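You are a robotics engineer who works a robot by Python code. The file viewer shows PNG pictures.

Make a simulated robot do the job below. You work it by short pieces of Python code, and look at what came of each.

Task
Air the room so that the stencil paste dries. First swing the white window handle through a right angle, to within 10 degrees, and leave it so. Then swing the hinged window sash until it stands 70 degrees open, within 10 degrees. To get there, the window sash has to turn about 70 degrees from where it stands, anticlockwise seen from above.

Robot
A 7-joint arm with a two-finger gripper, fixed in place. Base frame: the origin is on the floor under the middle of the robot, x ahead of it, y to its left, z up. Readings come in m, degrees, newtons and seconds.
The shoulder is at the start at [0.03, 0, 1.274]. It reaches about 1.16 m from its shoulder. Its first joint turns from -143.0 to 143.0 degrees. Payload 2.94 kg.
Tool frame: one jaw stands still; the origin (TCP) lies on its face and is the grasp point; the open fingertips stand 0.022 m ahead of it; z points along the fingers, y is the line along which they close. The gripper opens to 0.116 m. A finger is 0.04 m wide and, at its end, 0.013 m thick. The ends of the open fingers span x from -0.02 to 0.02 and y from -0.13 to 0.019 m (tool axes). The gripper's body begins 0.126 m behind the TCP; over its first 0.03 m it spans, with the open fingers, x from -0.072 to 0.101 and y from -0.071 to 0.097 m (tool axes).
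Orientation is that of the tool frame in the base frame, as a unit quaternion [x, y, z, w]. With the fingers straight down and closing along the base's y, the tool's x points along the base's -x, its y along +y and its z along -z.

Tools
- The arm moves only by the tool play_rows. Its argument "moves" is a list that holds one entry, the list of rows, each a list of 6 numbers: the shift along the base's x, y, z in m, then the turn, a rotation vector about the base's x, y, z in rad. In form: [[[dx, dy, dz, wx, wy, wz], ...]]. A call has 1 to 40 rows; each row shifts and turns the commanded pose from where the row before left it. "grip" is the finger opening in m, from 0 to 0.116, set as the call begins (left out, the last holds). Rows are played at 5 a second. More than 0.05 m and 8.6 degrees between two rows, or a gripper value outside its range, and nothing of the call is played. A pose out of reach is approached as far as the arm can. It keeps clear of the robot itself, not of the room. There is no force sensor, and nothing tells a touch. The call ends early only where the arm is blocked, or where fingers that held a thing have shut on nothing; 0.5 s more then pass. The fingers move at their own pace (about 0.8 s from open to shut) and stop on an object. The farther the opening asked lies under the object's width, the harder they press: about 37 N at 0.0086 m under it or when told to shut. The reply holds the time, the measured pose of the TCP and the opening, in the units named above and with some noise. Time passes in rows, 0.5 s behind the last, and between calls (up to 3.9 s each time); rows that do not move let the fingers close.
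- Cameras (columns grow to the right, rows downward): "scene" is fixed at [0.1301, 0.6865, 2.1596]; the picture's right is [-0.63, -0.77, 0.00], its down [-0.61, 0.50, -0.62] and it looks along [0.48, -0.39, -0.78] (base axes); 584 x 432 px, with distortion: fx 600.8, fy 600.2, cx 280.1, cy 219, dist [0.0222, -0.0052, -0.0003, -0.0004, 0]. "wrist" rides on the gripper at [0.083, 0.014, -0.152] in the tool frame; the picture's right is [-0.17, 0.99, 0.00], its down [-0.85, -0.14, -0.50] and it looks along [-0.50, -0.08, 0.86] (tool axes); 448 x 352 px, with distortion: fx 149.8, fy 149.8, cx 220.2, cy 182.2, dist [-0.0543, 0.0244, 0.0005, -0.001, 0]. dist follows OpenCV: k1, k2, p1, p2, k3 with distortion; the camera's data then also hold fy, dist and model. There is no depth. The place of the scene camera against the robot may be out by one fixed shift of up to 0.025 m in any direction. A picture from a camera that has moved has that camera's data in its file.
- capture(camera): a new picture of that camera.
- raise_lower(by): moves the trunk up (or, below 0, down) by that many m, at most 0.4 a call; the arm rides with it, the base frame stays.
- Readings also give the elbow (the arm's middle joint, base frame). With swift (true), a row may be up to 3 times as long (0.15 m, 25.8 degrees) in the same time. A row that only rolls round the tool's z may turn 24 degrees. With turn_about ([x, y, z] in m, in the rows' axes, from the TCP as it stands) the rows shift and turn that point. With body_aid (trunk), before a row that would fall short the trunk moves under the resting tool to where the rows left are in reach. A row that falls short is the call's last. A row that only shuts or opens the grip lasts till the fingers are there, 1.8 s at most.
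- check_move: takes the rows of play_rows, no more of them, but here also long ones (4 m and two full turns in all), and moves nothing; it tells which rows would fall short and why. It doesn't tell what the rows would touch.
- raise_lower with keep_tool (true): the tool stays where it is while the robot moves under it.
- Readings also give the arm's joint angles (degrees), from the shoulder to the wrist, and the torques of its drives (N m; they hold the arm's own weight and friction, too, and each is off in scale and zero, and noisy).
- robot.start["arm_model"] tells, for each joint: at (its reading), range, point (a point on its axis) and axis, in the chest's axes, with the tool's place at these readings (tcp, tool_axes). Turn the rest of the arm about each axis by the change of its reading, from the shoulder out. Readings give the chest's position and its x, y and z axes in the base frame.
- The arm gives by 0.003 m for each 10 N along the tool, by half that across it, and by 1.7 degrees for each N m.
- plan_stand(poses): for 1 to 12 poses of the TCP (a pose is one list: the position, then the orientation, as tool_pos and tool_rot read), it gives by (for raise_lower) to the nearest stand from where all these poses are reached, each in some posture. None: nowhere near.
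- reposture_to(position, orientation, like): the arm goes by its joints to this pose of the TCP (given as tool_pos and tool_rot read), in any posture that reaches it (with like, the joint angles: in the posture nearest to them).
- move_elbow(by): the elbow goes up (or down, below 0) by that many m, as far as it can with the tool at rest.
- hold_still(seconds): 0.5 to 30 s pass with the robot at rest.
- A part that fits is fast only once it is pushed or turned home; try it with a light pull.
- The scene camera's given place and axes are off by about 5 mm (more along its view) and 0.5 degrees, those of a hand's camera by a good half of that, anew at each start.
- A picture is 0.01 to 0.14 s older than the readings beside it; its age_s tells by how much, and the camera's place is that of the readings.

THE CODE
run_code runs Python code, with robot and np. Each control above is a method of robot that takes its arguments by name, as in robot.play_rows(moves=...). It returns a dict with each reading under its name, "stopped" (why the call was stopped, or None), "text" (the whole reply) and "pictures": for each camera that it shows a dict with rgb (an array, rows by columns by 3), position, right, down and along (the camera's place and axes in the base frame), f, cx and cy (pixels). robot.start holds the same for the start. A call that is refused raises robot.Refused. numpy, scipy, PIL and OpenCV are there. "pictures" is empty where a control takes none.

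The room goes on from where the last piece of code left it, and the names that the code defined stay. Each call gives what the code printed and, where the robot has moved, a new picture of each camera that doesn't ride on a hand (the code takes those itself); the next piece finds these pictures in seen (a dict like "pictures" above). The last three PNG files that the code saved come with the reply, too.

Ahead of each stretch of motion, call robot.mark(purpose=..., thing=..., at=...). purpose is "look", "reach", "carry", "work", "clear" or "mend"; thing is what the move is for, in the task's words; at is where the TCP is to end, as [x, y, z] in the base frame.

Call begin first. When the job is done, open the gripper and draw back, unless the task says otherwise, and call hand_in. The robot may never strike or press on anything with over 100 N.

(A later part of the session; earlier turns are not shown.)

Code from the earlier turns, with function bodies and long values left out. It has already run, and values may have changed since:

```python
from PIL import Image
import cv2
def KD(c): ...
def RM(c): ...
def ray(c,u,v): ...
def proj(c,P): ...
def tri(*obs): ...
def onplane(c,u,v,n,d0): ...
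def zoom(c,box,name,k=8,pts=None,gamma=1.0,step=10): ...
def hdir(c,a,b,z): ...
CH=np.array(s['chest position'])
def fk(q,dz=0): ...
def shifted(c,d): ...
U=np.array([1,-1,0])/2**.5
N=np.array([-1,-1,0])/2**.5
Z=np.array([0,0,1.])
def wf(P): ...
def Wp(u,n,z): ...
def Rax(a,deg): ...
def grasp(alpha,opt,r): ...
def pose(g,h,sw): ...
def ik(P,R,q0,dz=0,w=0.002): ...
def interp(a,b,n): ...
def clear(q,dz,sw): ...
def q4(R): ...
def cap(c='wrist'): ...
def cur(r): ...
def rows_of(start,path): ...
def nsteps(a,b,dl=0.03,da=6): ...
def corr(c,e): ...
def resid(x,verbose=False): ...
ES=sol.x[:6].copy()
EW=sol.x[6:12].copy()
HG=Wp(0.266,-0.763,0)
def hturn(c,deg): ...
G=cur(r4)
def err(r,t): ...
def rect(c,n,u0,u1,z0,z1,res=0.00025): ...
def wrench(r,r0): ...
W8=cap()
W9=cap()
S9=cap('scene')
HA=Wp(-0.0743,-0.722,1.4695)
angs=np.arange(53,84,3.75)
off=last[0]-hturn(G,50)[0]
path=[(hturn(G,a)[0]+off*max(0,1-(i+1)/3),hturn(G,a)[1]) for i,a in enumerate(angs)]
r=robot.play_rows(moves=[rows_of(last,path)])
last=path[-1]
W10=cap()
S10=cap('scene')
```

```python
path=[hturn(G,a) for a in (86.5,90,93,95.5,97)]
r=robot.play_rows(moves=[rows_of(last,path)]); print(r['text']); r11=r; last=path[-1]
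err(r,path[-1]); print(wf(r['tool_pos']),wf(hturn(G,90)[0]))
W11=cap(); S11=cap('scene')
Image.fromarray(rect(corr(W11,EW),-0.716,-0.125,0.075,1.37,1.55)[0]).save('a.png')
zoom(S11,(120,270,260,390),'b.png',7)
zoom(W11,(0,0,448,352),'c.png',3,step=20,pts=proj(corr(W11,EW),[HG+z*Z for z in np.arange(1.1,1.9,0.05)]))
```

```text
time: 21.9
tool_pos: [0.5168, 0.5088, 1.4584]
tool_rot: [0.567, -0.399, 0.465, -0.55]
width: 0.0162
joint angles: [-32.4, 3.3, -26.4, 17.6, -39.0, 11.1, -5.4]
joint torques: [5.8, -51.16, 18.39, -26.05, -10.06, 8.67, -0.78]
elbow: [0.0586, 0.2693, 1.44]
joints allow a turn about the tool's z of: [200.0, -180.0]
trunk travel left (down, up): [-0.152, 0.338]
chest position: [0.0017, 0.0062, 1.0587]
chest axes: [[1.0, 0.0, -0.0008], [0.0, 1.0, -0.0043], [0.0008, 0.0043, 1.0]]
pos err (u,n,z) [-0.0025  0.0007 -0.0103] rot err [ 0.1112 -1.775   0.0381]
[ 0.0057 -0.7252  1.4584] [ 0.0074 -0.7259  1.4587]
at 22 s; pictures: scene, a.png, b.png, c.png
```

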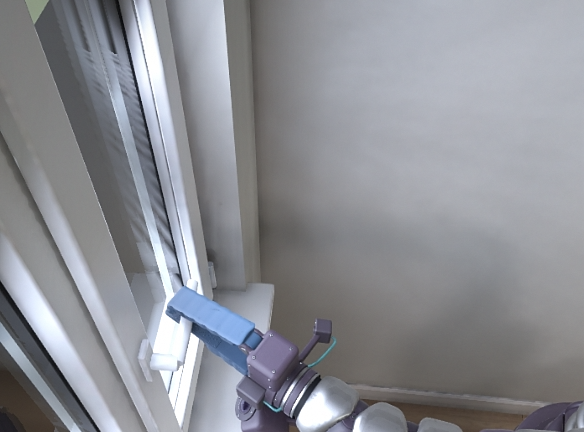

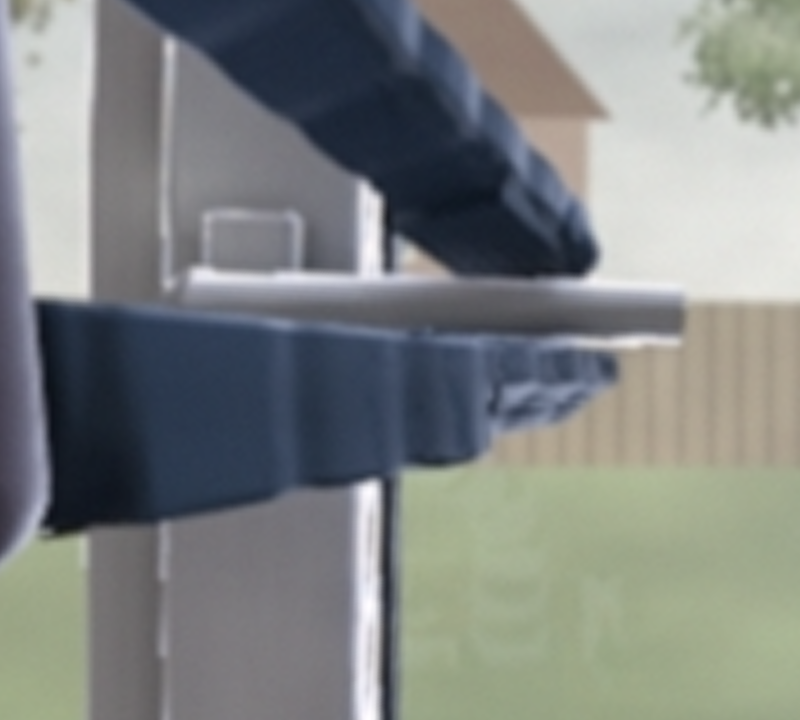

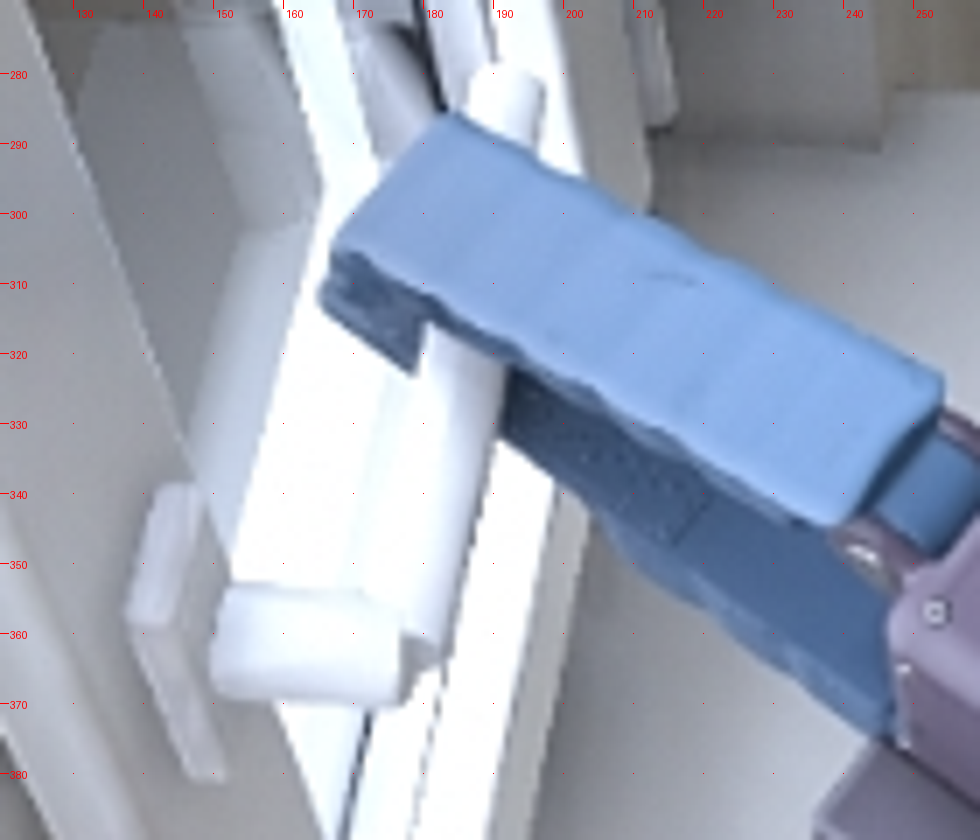

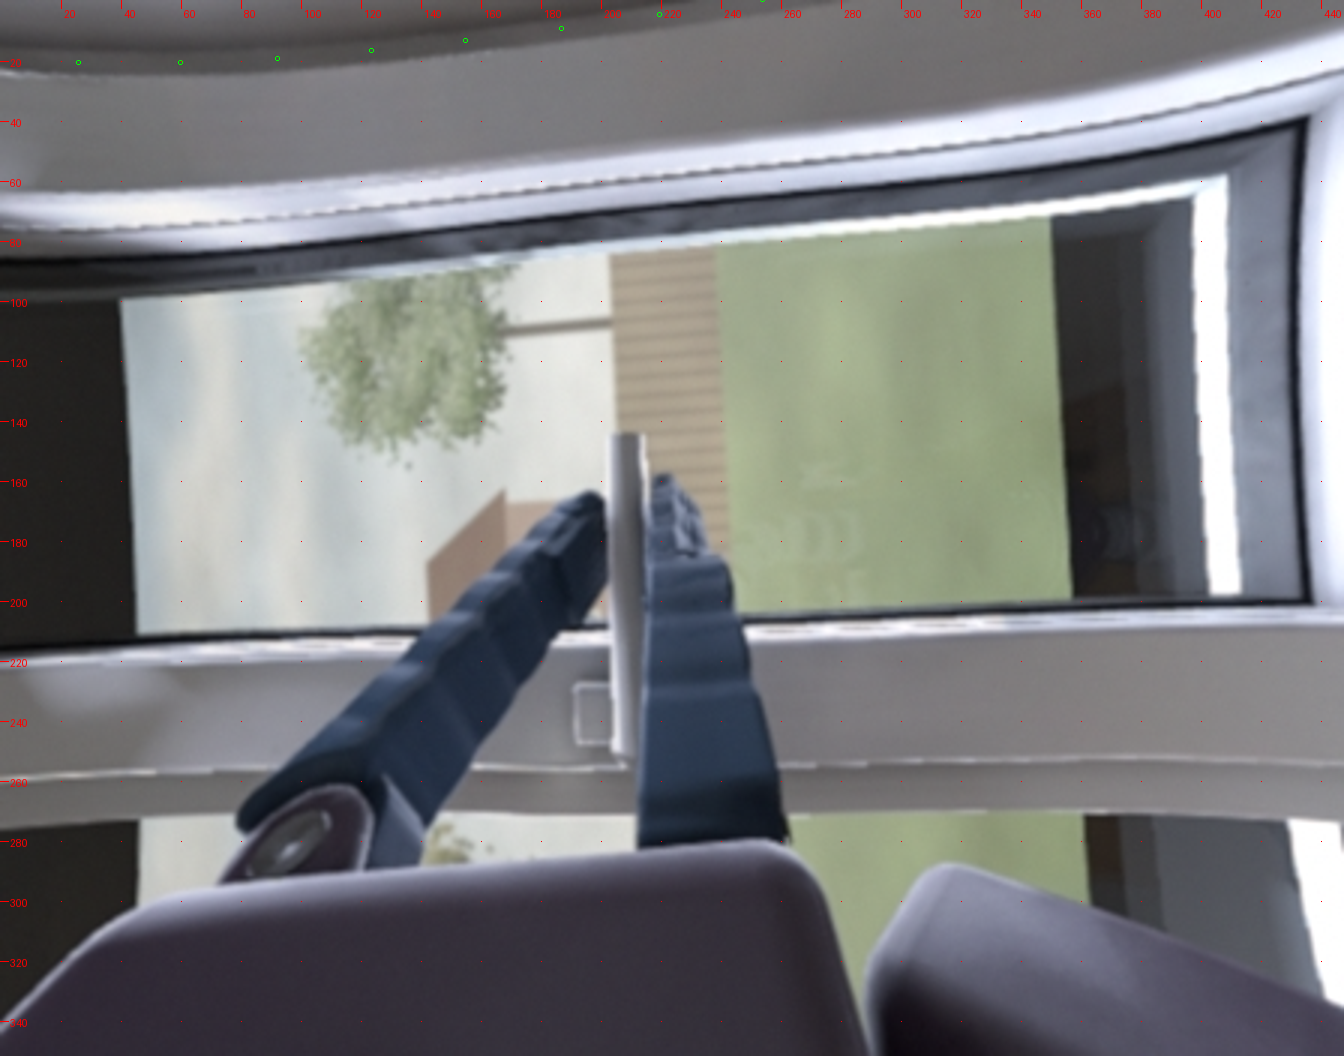

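```python
G90=(Wp(0.0065,-0.7255,1.4587),hturn(G,90.5)[1])
def swing(c,deg):
    B=Rax(Z,deg); return HG+B@(c[0]-HG),B@c[1]
print(robot.check_move(moves=[rows_of(last,[G90]+[swing(G90,a) for a in np.arange(3,76,3)])])['text'])
robot.mark(purpose='work',thing='hinged window sash',at=[float(x) for x in swing(G90,70)[0]])
path=interp(last,G90,2)+[swing(G90,a) for a in (0.7,1.5,2.5)]
r=robot.play_rows(moves=[rows_of(last,path)]); print(r['text']); r12=r; last=path[-1]
err(r,path[-1])
W12=cap(); S12=cap('scene')
zoom(S12,(120,270,260,390),'b.png',7)
zoom(W12,(100,100,340,300),'c.png',4,step=20)
```

```text
every row is in reach
time: 23.3
tool_pos: [0.5099, 0.4986, 1.4594]
tool_rot: [0.573, -0.413, 0.423, -0.567]
width: 0.0156
joint angles: [-34.7, 2.3, -24.7, 19.1, -37.5, 9.2, -4.9]
joint torques: [1.88, -9.76, 8.44, 4.78, -1.77, 5.24, -0.13]
elbow: [0.0473, 0.253, 1.4546]
joints allow a turn about the tool's z of: [210.0, -180.0]
trunk travel left (down, up): [-0.152, 0.338]
chest position: [0.0008, 0.0026, 1.0594]
chest axes: [[1.0, 0.0001, -0.0001], [-0.0001, 1.0, -0.0022], [0.0001, 0.0022, 1.0]]
pos err (u,n,z) [-0.0004  0.0011  0.0007] rot err [0.3716 0.0801 0.4394]
at 23 s; pictures: scene, b.png, c.png
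```

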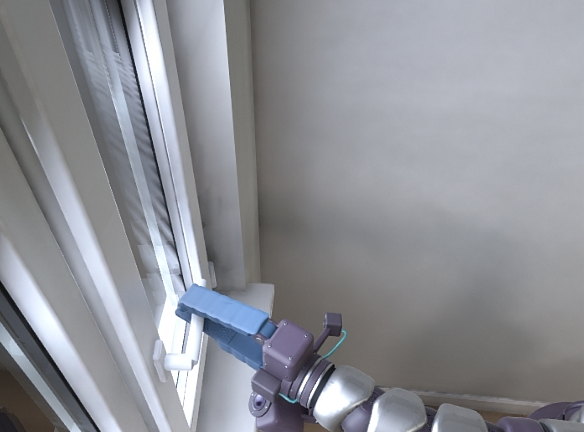

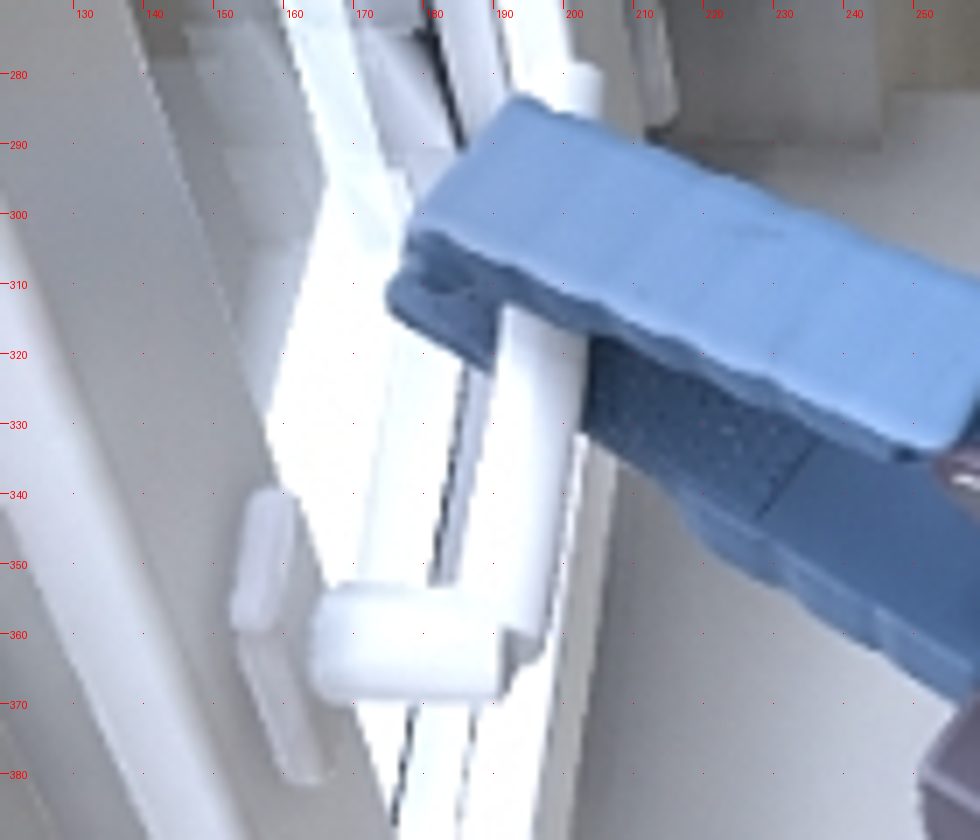

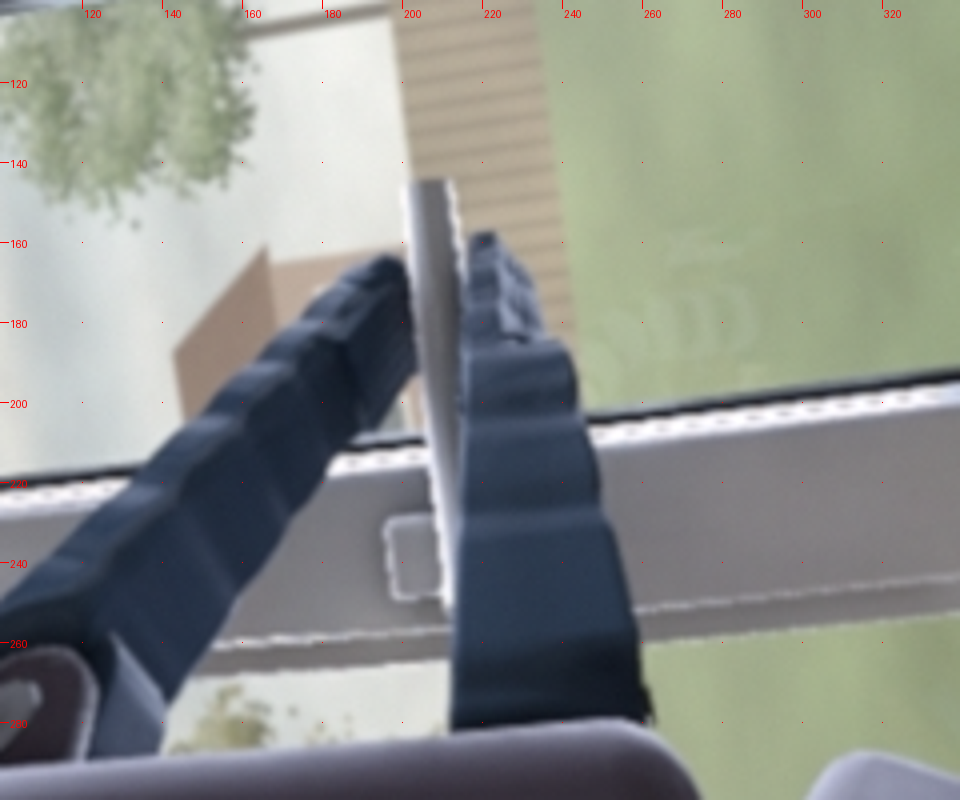

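```python
G90=(G90[0]+0.0005*Z,G90[1])
path=[swing(G90,a) for a in np.linspace(4,36,15)]
r=robot.play_rows(moves=[rows_of(last,path)]); print(r['text']); r13=r; last=path[-1]
err(r,path[-1]); print('elbow',wf(r['elbow']),clear(np.array(r['joint angles']),r['chest position'][2]-CH[2],36))
W13=cap(); S13=cap('scene')
zoom(W13,(100,100,340,300),'c.png',4,step=20)
def sashpts(a):
    B=Rax(Z,a)
    pts=[Wp(u,-0.7677+0.008*(u+0.077),z) for u in (-0.1054,-0.0428,0.2014,0.261) for z in np.arange(1.0673,1.9,0.0565)]+[HA,HA+0.122*U]
    return (np.array(pts)-HG)@B.T+HG
zoom(S13,(100,0,584,432),'b.png',3,step=20,pts=proj(corr(S13,ES),sashpts(36)))
```

```text
time: 26.8
tool_pos: [0.4658, 0.3535, 1.4609]
tool_rot: [0.668, -0.232, 0.242, -0.664]
width: 0.0156
joint angles: [-10.7, -6.9, -19.3, 31.2, -49.8, -20.5, -9.4]
joint torques: [-1.35, -4.18, 3.22, -5.63, 3.03, -0.42, -0.01]
elbow: [0.0456, 0.1245, 1.4903]
joints allow a turn about the tool's z of: [360.0, -180.0]
trunk travel left (down, up): [-0.152, 0.338]
chest position: [0.0009, 0.0003, 1.0586]
chest axes: [[1.0, 0.0, -0.0004], [0.0, 1.0, -0.0004], [0.0004, 0.0004, 1.0]]
pos err (u,n,z) [0.0013 0.0008 0.0017] rot err [ 0.2272 -0.1944  0.269 ]
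elbow [-0.0558 -0.1203  1.4903] (np.float64(0.391), np.float64(0.405))
at 27 s; pictures: scene, c.png, b.png
```

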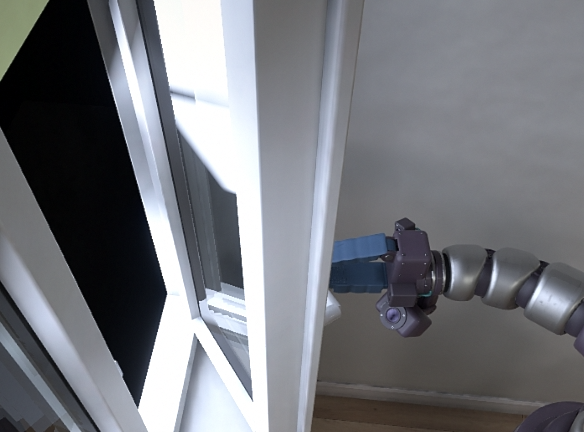

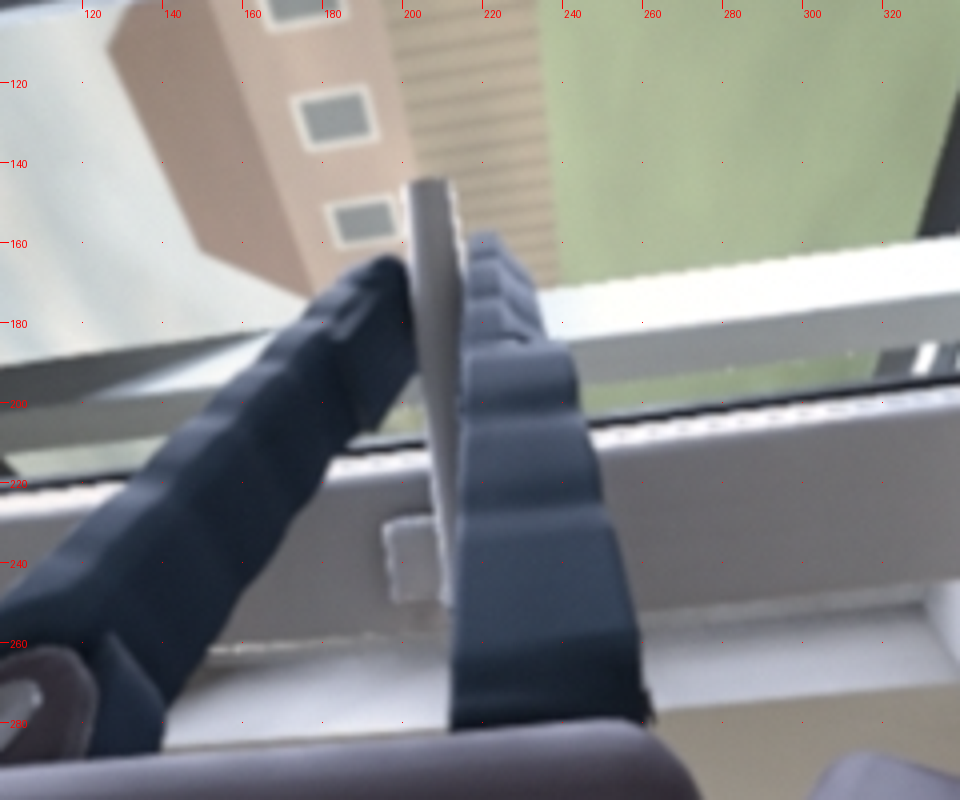

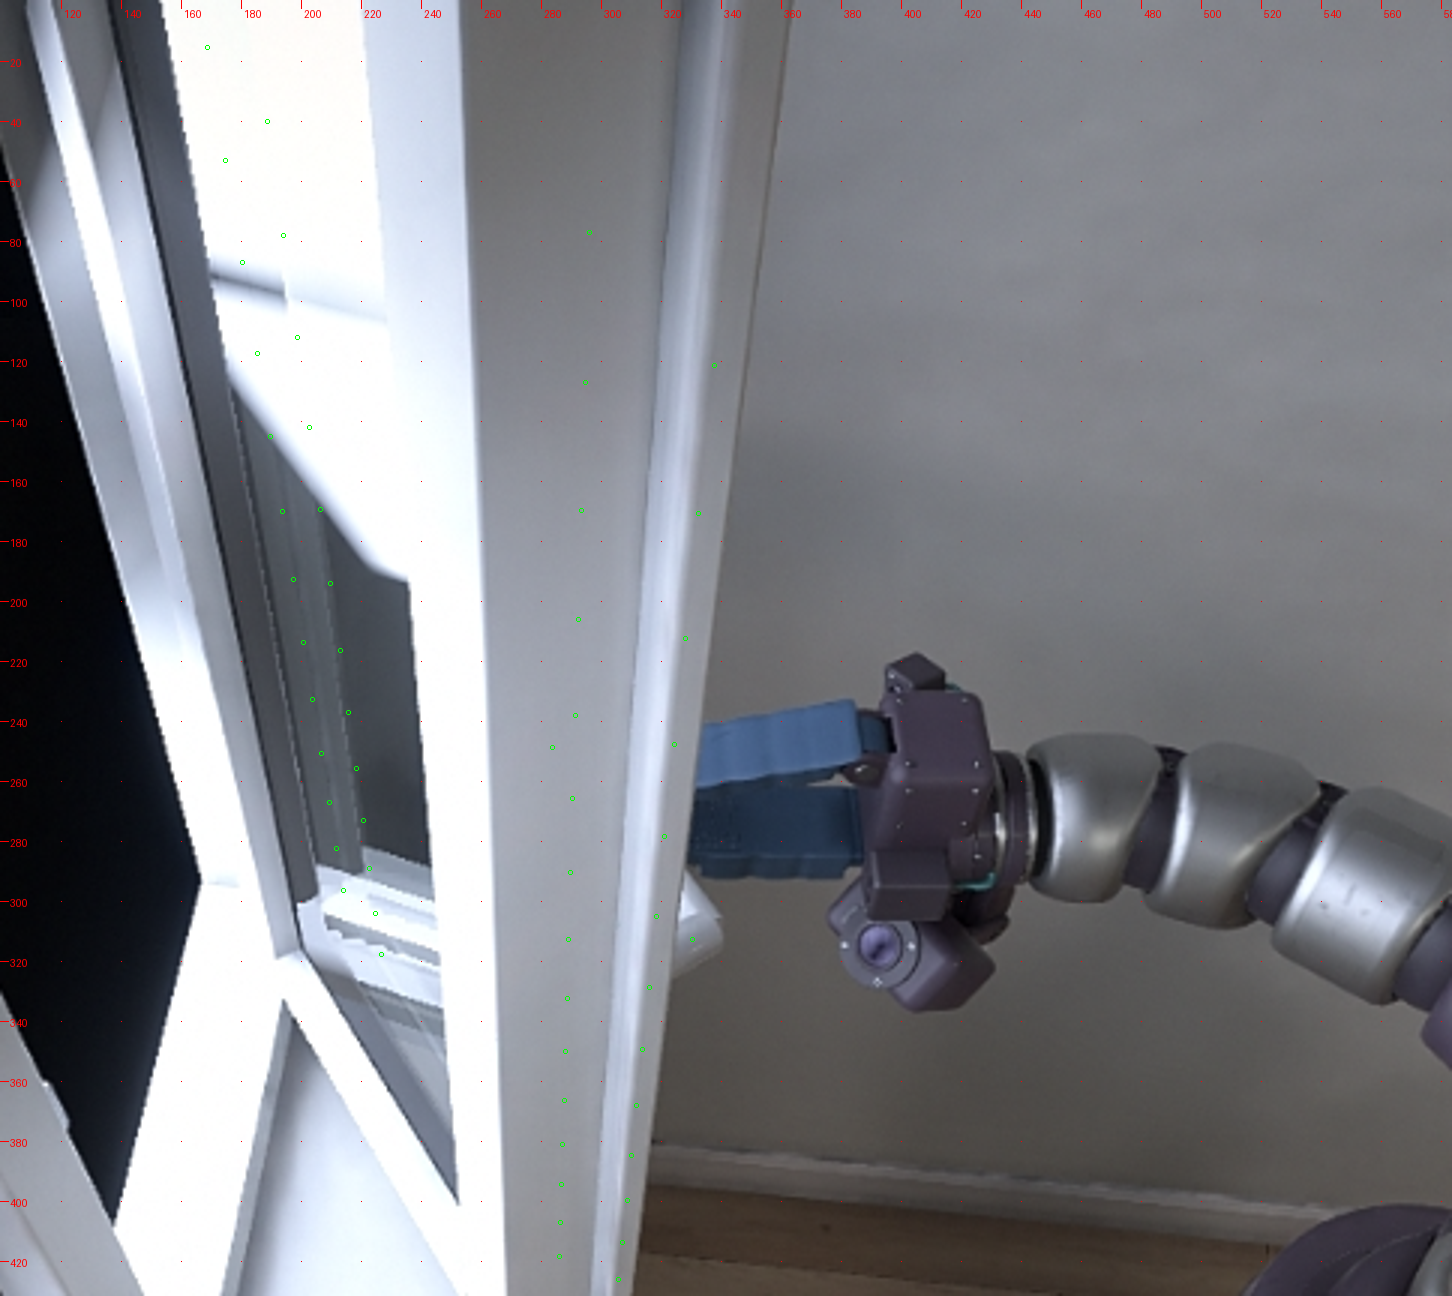

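```python
angs=list(np.linspace(38,66,13))+[68,69.2,69.8]
path=[swing(G90,a) for a in angs]
r=robot.play_rows(moves=[rows_of(last,path)]); print(r['text']); r14=r; last=path[-1]
err(r,path[-1]); print('elbow',wf(r['elbow']),clear(np.array(r['joint angles']),r['chest position'][2]-CH[2],70))
print(wf(fk(np.array(r['joint angles']),r['chest position'][2]-CH[2])[2]),wf(r['tool_pos']))
W14=cap(); S14=cap('scene')
zoom(W14,(0,0,448,352),'c.png',3,step=20,pts=proj(corr(W14,EW),sashpts(70)))
zoom(S14,(100,0,584,432),'b.png',3,step=20,pts=proj(corr(S14,ES),sashpts(70)))
```

```text
time: 30.4
tool_pos: [0.5099, 0.2082, 1.4587]
tool_rot: [0.709, -0.028, 0.038, -0.704]
width: 0.0156
joint angles: [20.8, 5.2, -0.7, 20.6, -91.3, -35.0, -9.3]
joint torques: [-0.37, -11.46, 4.48, -3.95, 3.51, -3.7, -0.14]
elbow: [0.2544, -0.0787, 1.4969]
joints allow a turn about the tool's z of: [180.0, -160.0]
trunk travel left (down, up): [-0.152, 0.338]
chest position: [0.0021, 0.0005, 1.0564]
chest axes: [[1.0, 0.0, -0.002], [0.0, 1.0, -0.0005], [0.002, 0.0005, 1.0]]
pos err (u,n,z) [ 0.0017 -0.0013 -0.0005] rot err [-0.2045 -0.1102  0.294 ]
elbow [ 0.2355 -0.1242  1.4969] (np.float64(0.3), np.float64(0.08))
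[[ 0.0207 -0.0215  0.9724]
 [ 0.0327 -0.027   1.1931]
 [ 0.0645 -0.0459  1.3242]
 [ 0.2011 -0.114   1.5394]
 [ 0.2626 -0.1418  1.5299]
 [ 0.4247 -0.0957  1.5169]
 [ 0.3864 -0.1419  1.5163]] [ 0.2133 -0.5078  1.4587]
at 30 s; pictures: scene, c.png, b.png
```

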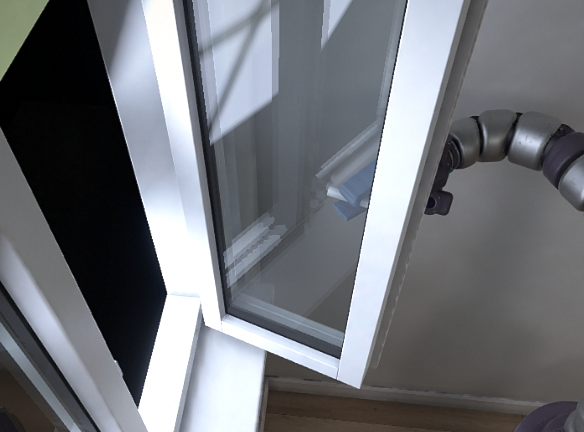

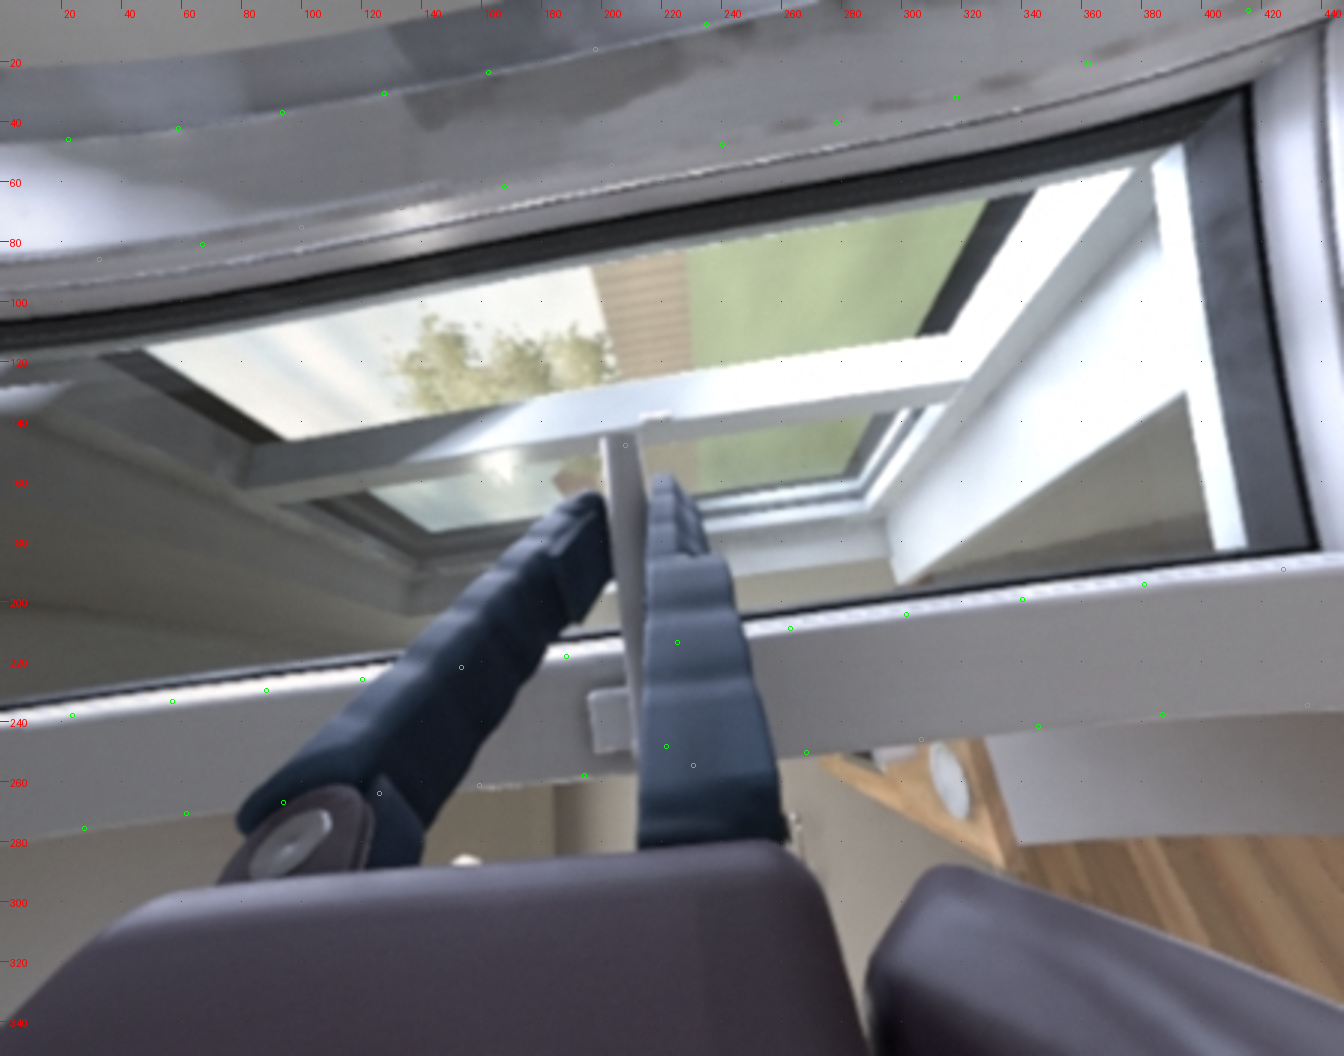

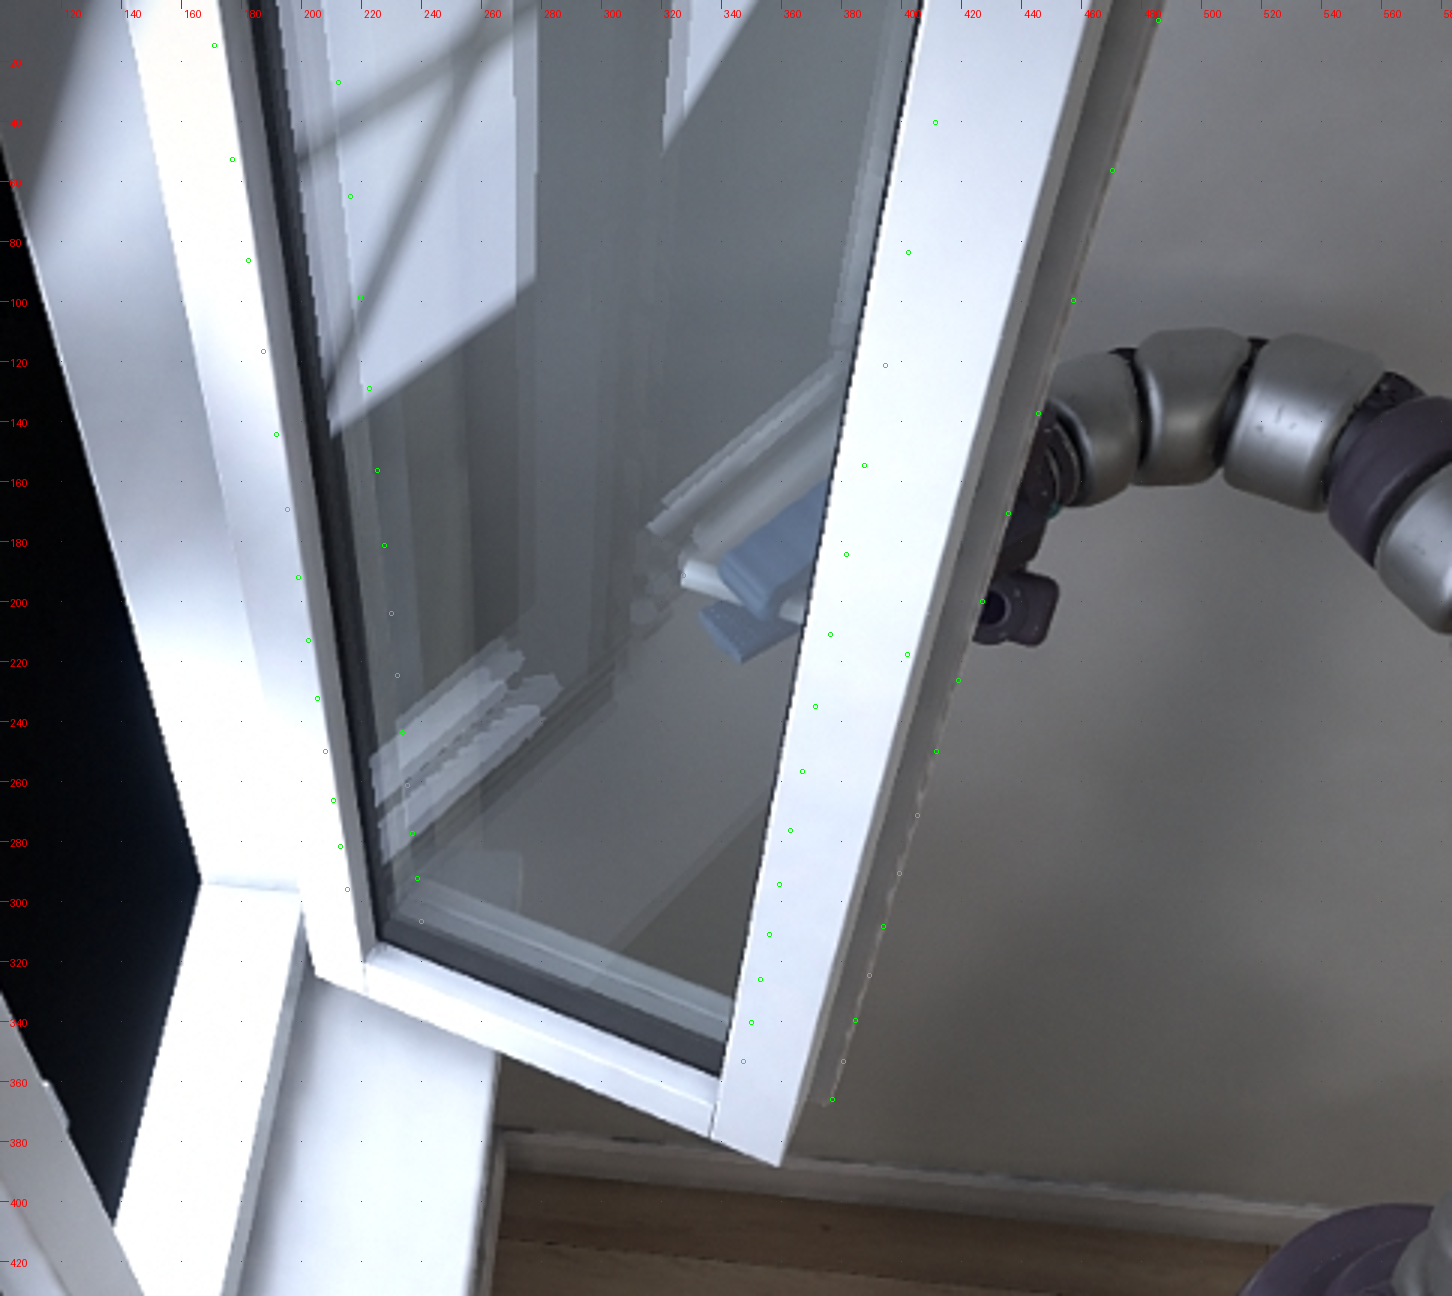

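```python
Sc=corr(S14,ES)
A,B,a1=hdir(Sc,(205,324.5),(359.5,388),1.08); _,_,a0=hdir(Sc,(204.5,307),(179.5,427),1.124)
print('sash angle',(a1-a0)%360)
for uv in [(470,116),(500,109),(535,111)]: print('wrist outer edge',wf(onplane(Sc,*uv,Z,1.49)))
Rend=Rax(Z,-22)@last[1]; Pend=Wp(0.315,-0.43,1.452)
p1=(last[0]-0.006*Z,last[1])
ret=[last,p1]+interp(p1,(Pend,Rend),8)
print(robot.check_move(moves=[rows_of(last,ret)])['text'])
for P,R in ret[::3]:
    print([wf(P+R@x)[:2].round(3).tolist() for x in ([0,0,0],[0.11,0,-0.16],[0.05,0,-0.3],[-0.075,0.09,-0.126])])
```

```text
sash angle 71.99876269126162
wrist outer edge [ 0.4039 -0.3122  1.49  ]
wrist outer edge [ 0.4265 -0.2597  1.49  ]
wrist outer edge [ 0.4269 -0.2014  1.49  ]
every row is in reach
[[0.212, -0.507], [0.398, -0.453], [0.44, -0.306], [0.235, -0.362]]
[[0.237, -0.487], [0.418, -0.416], [0.446, -0.266], [0.247, -0.342]]
[[0.276, -0.459], [0.445, -0.362], [0.451, -0.21], [0.265, -0.313]]
[[0.315, -0.43], [0.468, -0.31], [0.452, -0.159], [0.283, -0.287]]
at 30 s; pictures: scene
```

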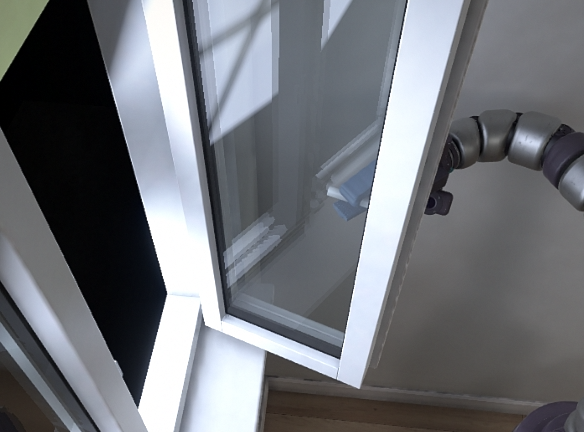

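```python
Pend=Wp(0.303,-0.415,1.452)
robot.mark(purpose='clear',thing='white window handle',at=[float(x) for x in Pend])
ret=[last,last,(last[0]-0.002*Z,last[1]),p1]+interp(p1,(Pend,Rend),8)
r=robot.play_rows(moves=[rows_of(last,ret)],grip=0.07); print(r['text']); r15=r; last=ret[-1]
err(r,last)
W15=cap(); S15=cap('scene')
zoom(W15,(0,0,448,352),'c.png',3,step=20,pts=proj(corr(W15,EW),sashpts(70)))
zoom(S15,(100,0,584,432),'b.png',3,step=20,pts=proj(corr(S15,ES),sashpts(70)))
```

```text
time: 34.3
tool_pos: [0.5076, 0.0773, 1.4528]
tool_rot: [0.69, -0.16, 0.172, -0.685]
width: 0.0703
joint angles: [32.8, 1.4, 5.1, 25.0, -101.5, -31.2, -15.0]
joint torques: [-0.89, -8.11, 1.6, -5.43, 4.05, -0.31, -0.05]
elbow: [0.1558, -0.1264, 1.507]
joints allow a turn about the tool's z of: [180.0, -180.0]
trunk travel left (down, up): [-0.152, 0.338]
chest position: [0.0016, -0.0006, 1.0573]
chest axes: [[1.0, 0.0, -0.001], [0.0, 1.0, 0.0004], [0.001, -0.0004, 1.0]]
pos err (u,n,z) [0.0013 0.0014 0.0008] rot err [ 0.1072 -0.0373  0.496 ]
at 34 s; pictures: scene, c.png, b.png
```

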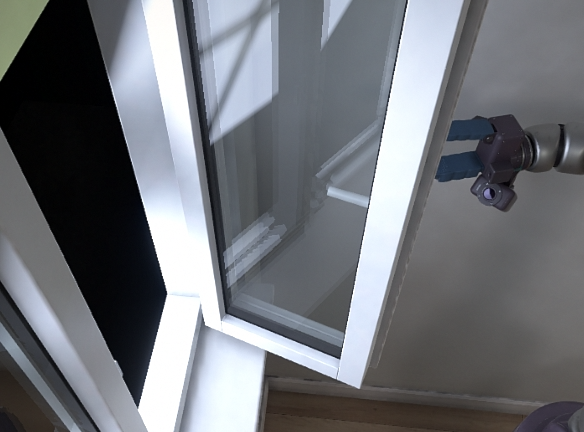

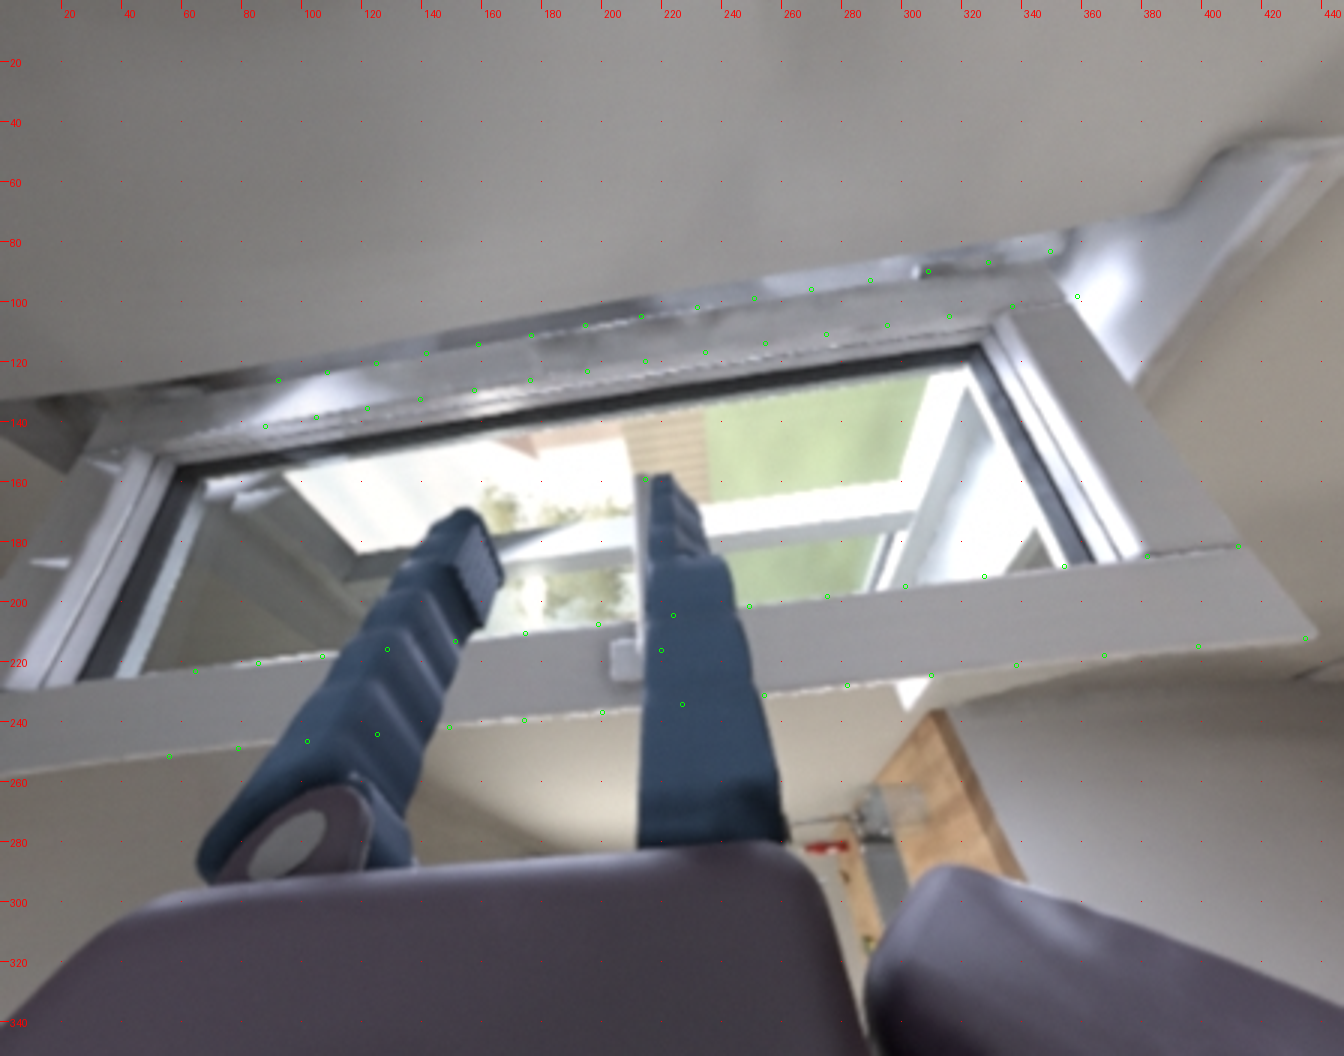

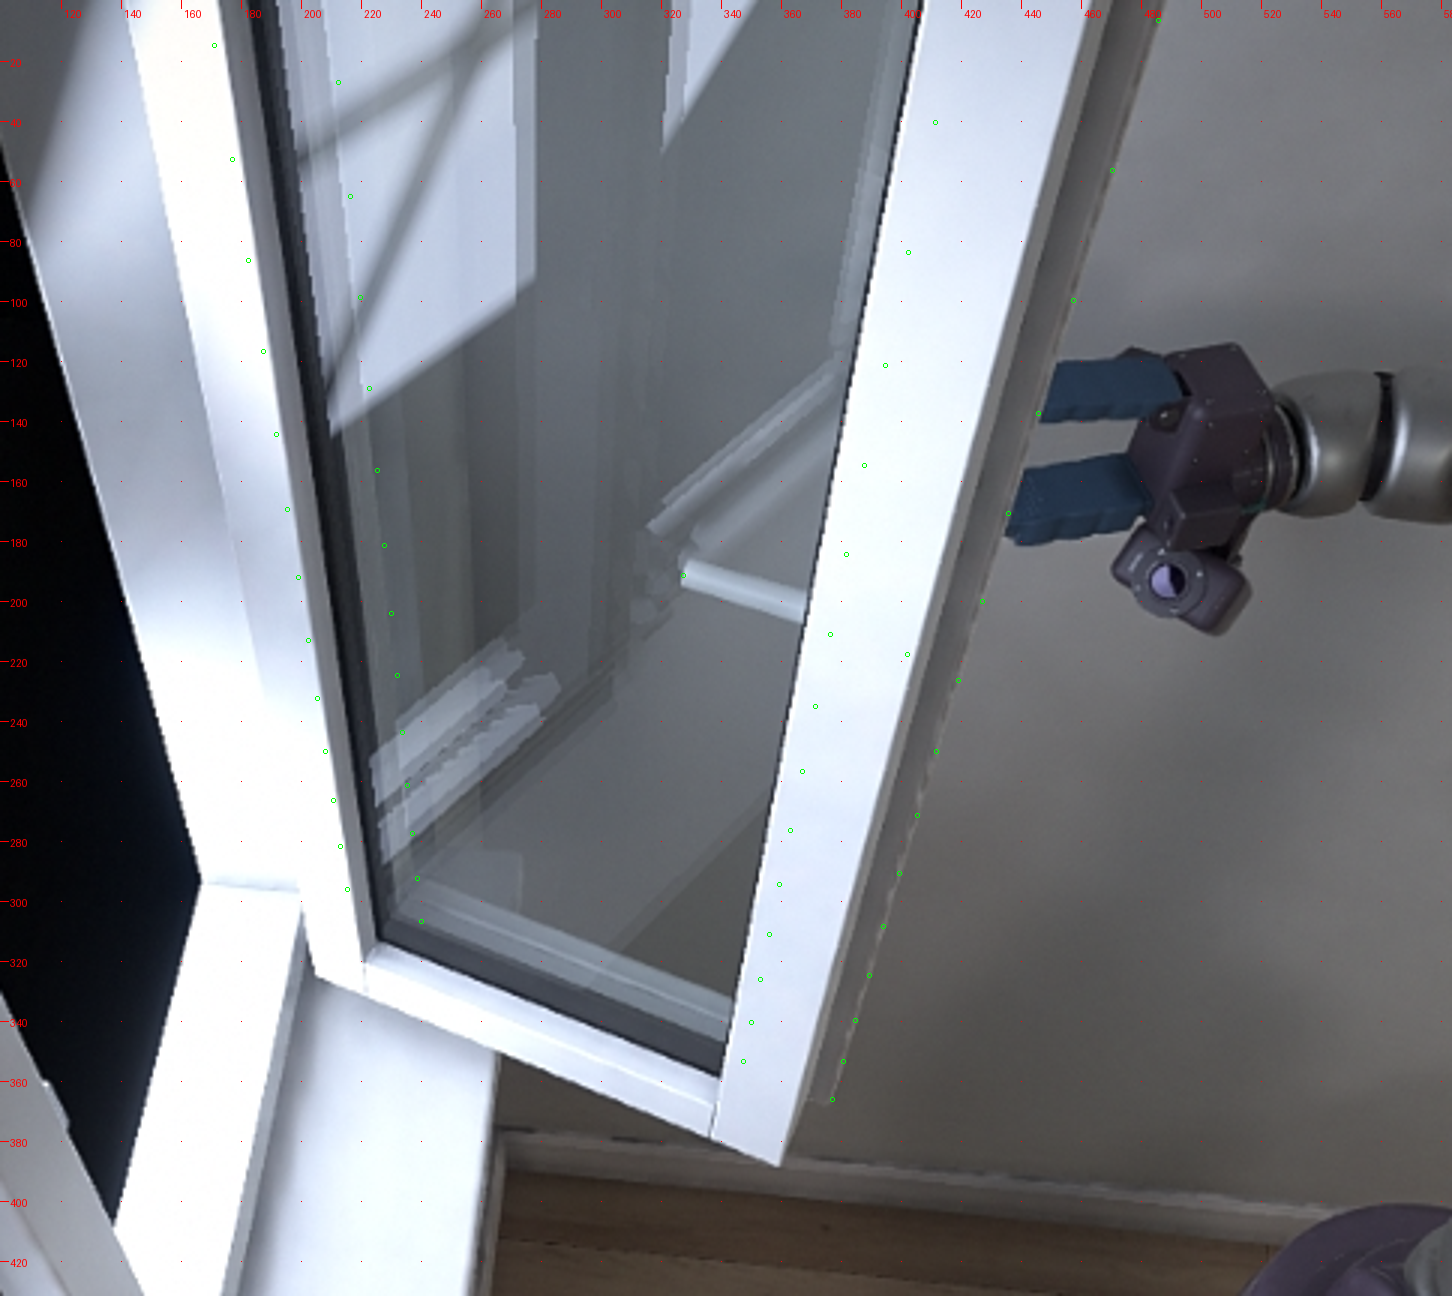

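```python
S16=cap('scene'); W16=cap()
ga=lambda c: cv2.cvtColor(c['rgb'],cv2.COLOR_RGB2GRAY).astype(np.float32)[330:410,320:400]
print('sash corner shift px',cv2.phaseCorrelate(ga(S14),ga(S16)))
B=Rax(Z,70); n70=B@N; h70=HG+B@(HA-HG); c=corr(W16,EW)
a=onplane(c,209.7,158.5,n70,n70@h70); b=onplane(c,211.7,215,n70,n70@h70); d=a-b
print('lever angle from hanging',90+np.degrees(np.arcsin(d[2]/np.linalg.norm(d))))
zoom(W16,(180,145,250,240),'a.png',9)
```

```text
sash corner shift px ((-3.56547910342897e-05, -0.04396521814006604), 0.9750778561830521)
lever angle from hanging 87.80657746015405
at 34 s; pictures: a.png
```

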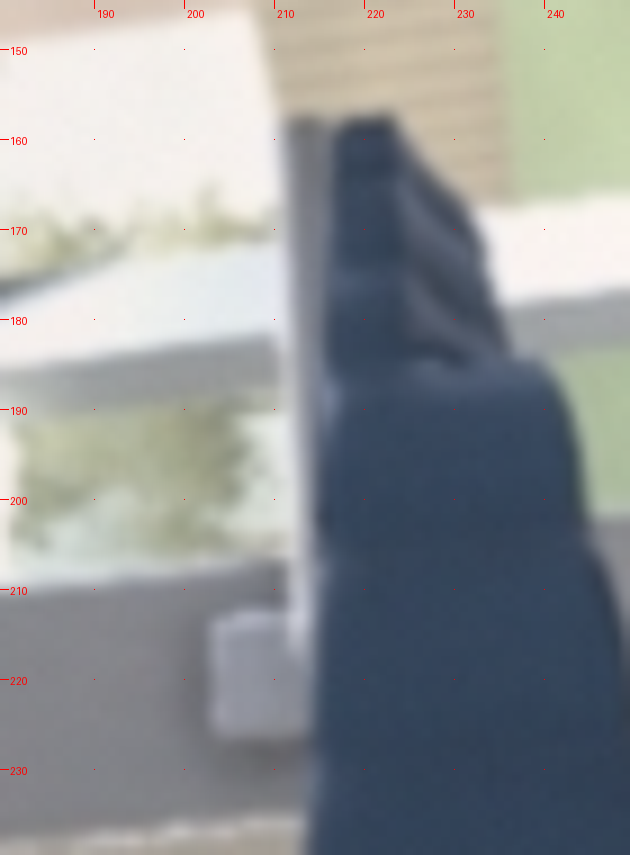

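Request:
hand_in()

```text
Handed in.
```

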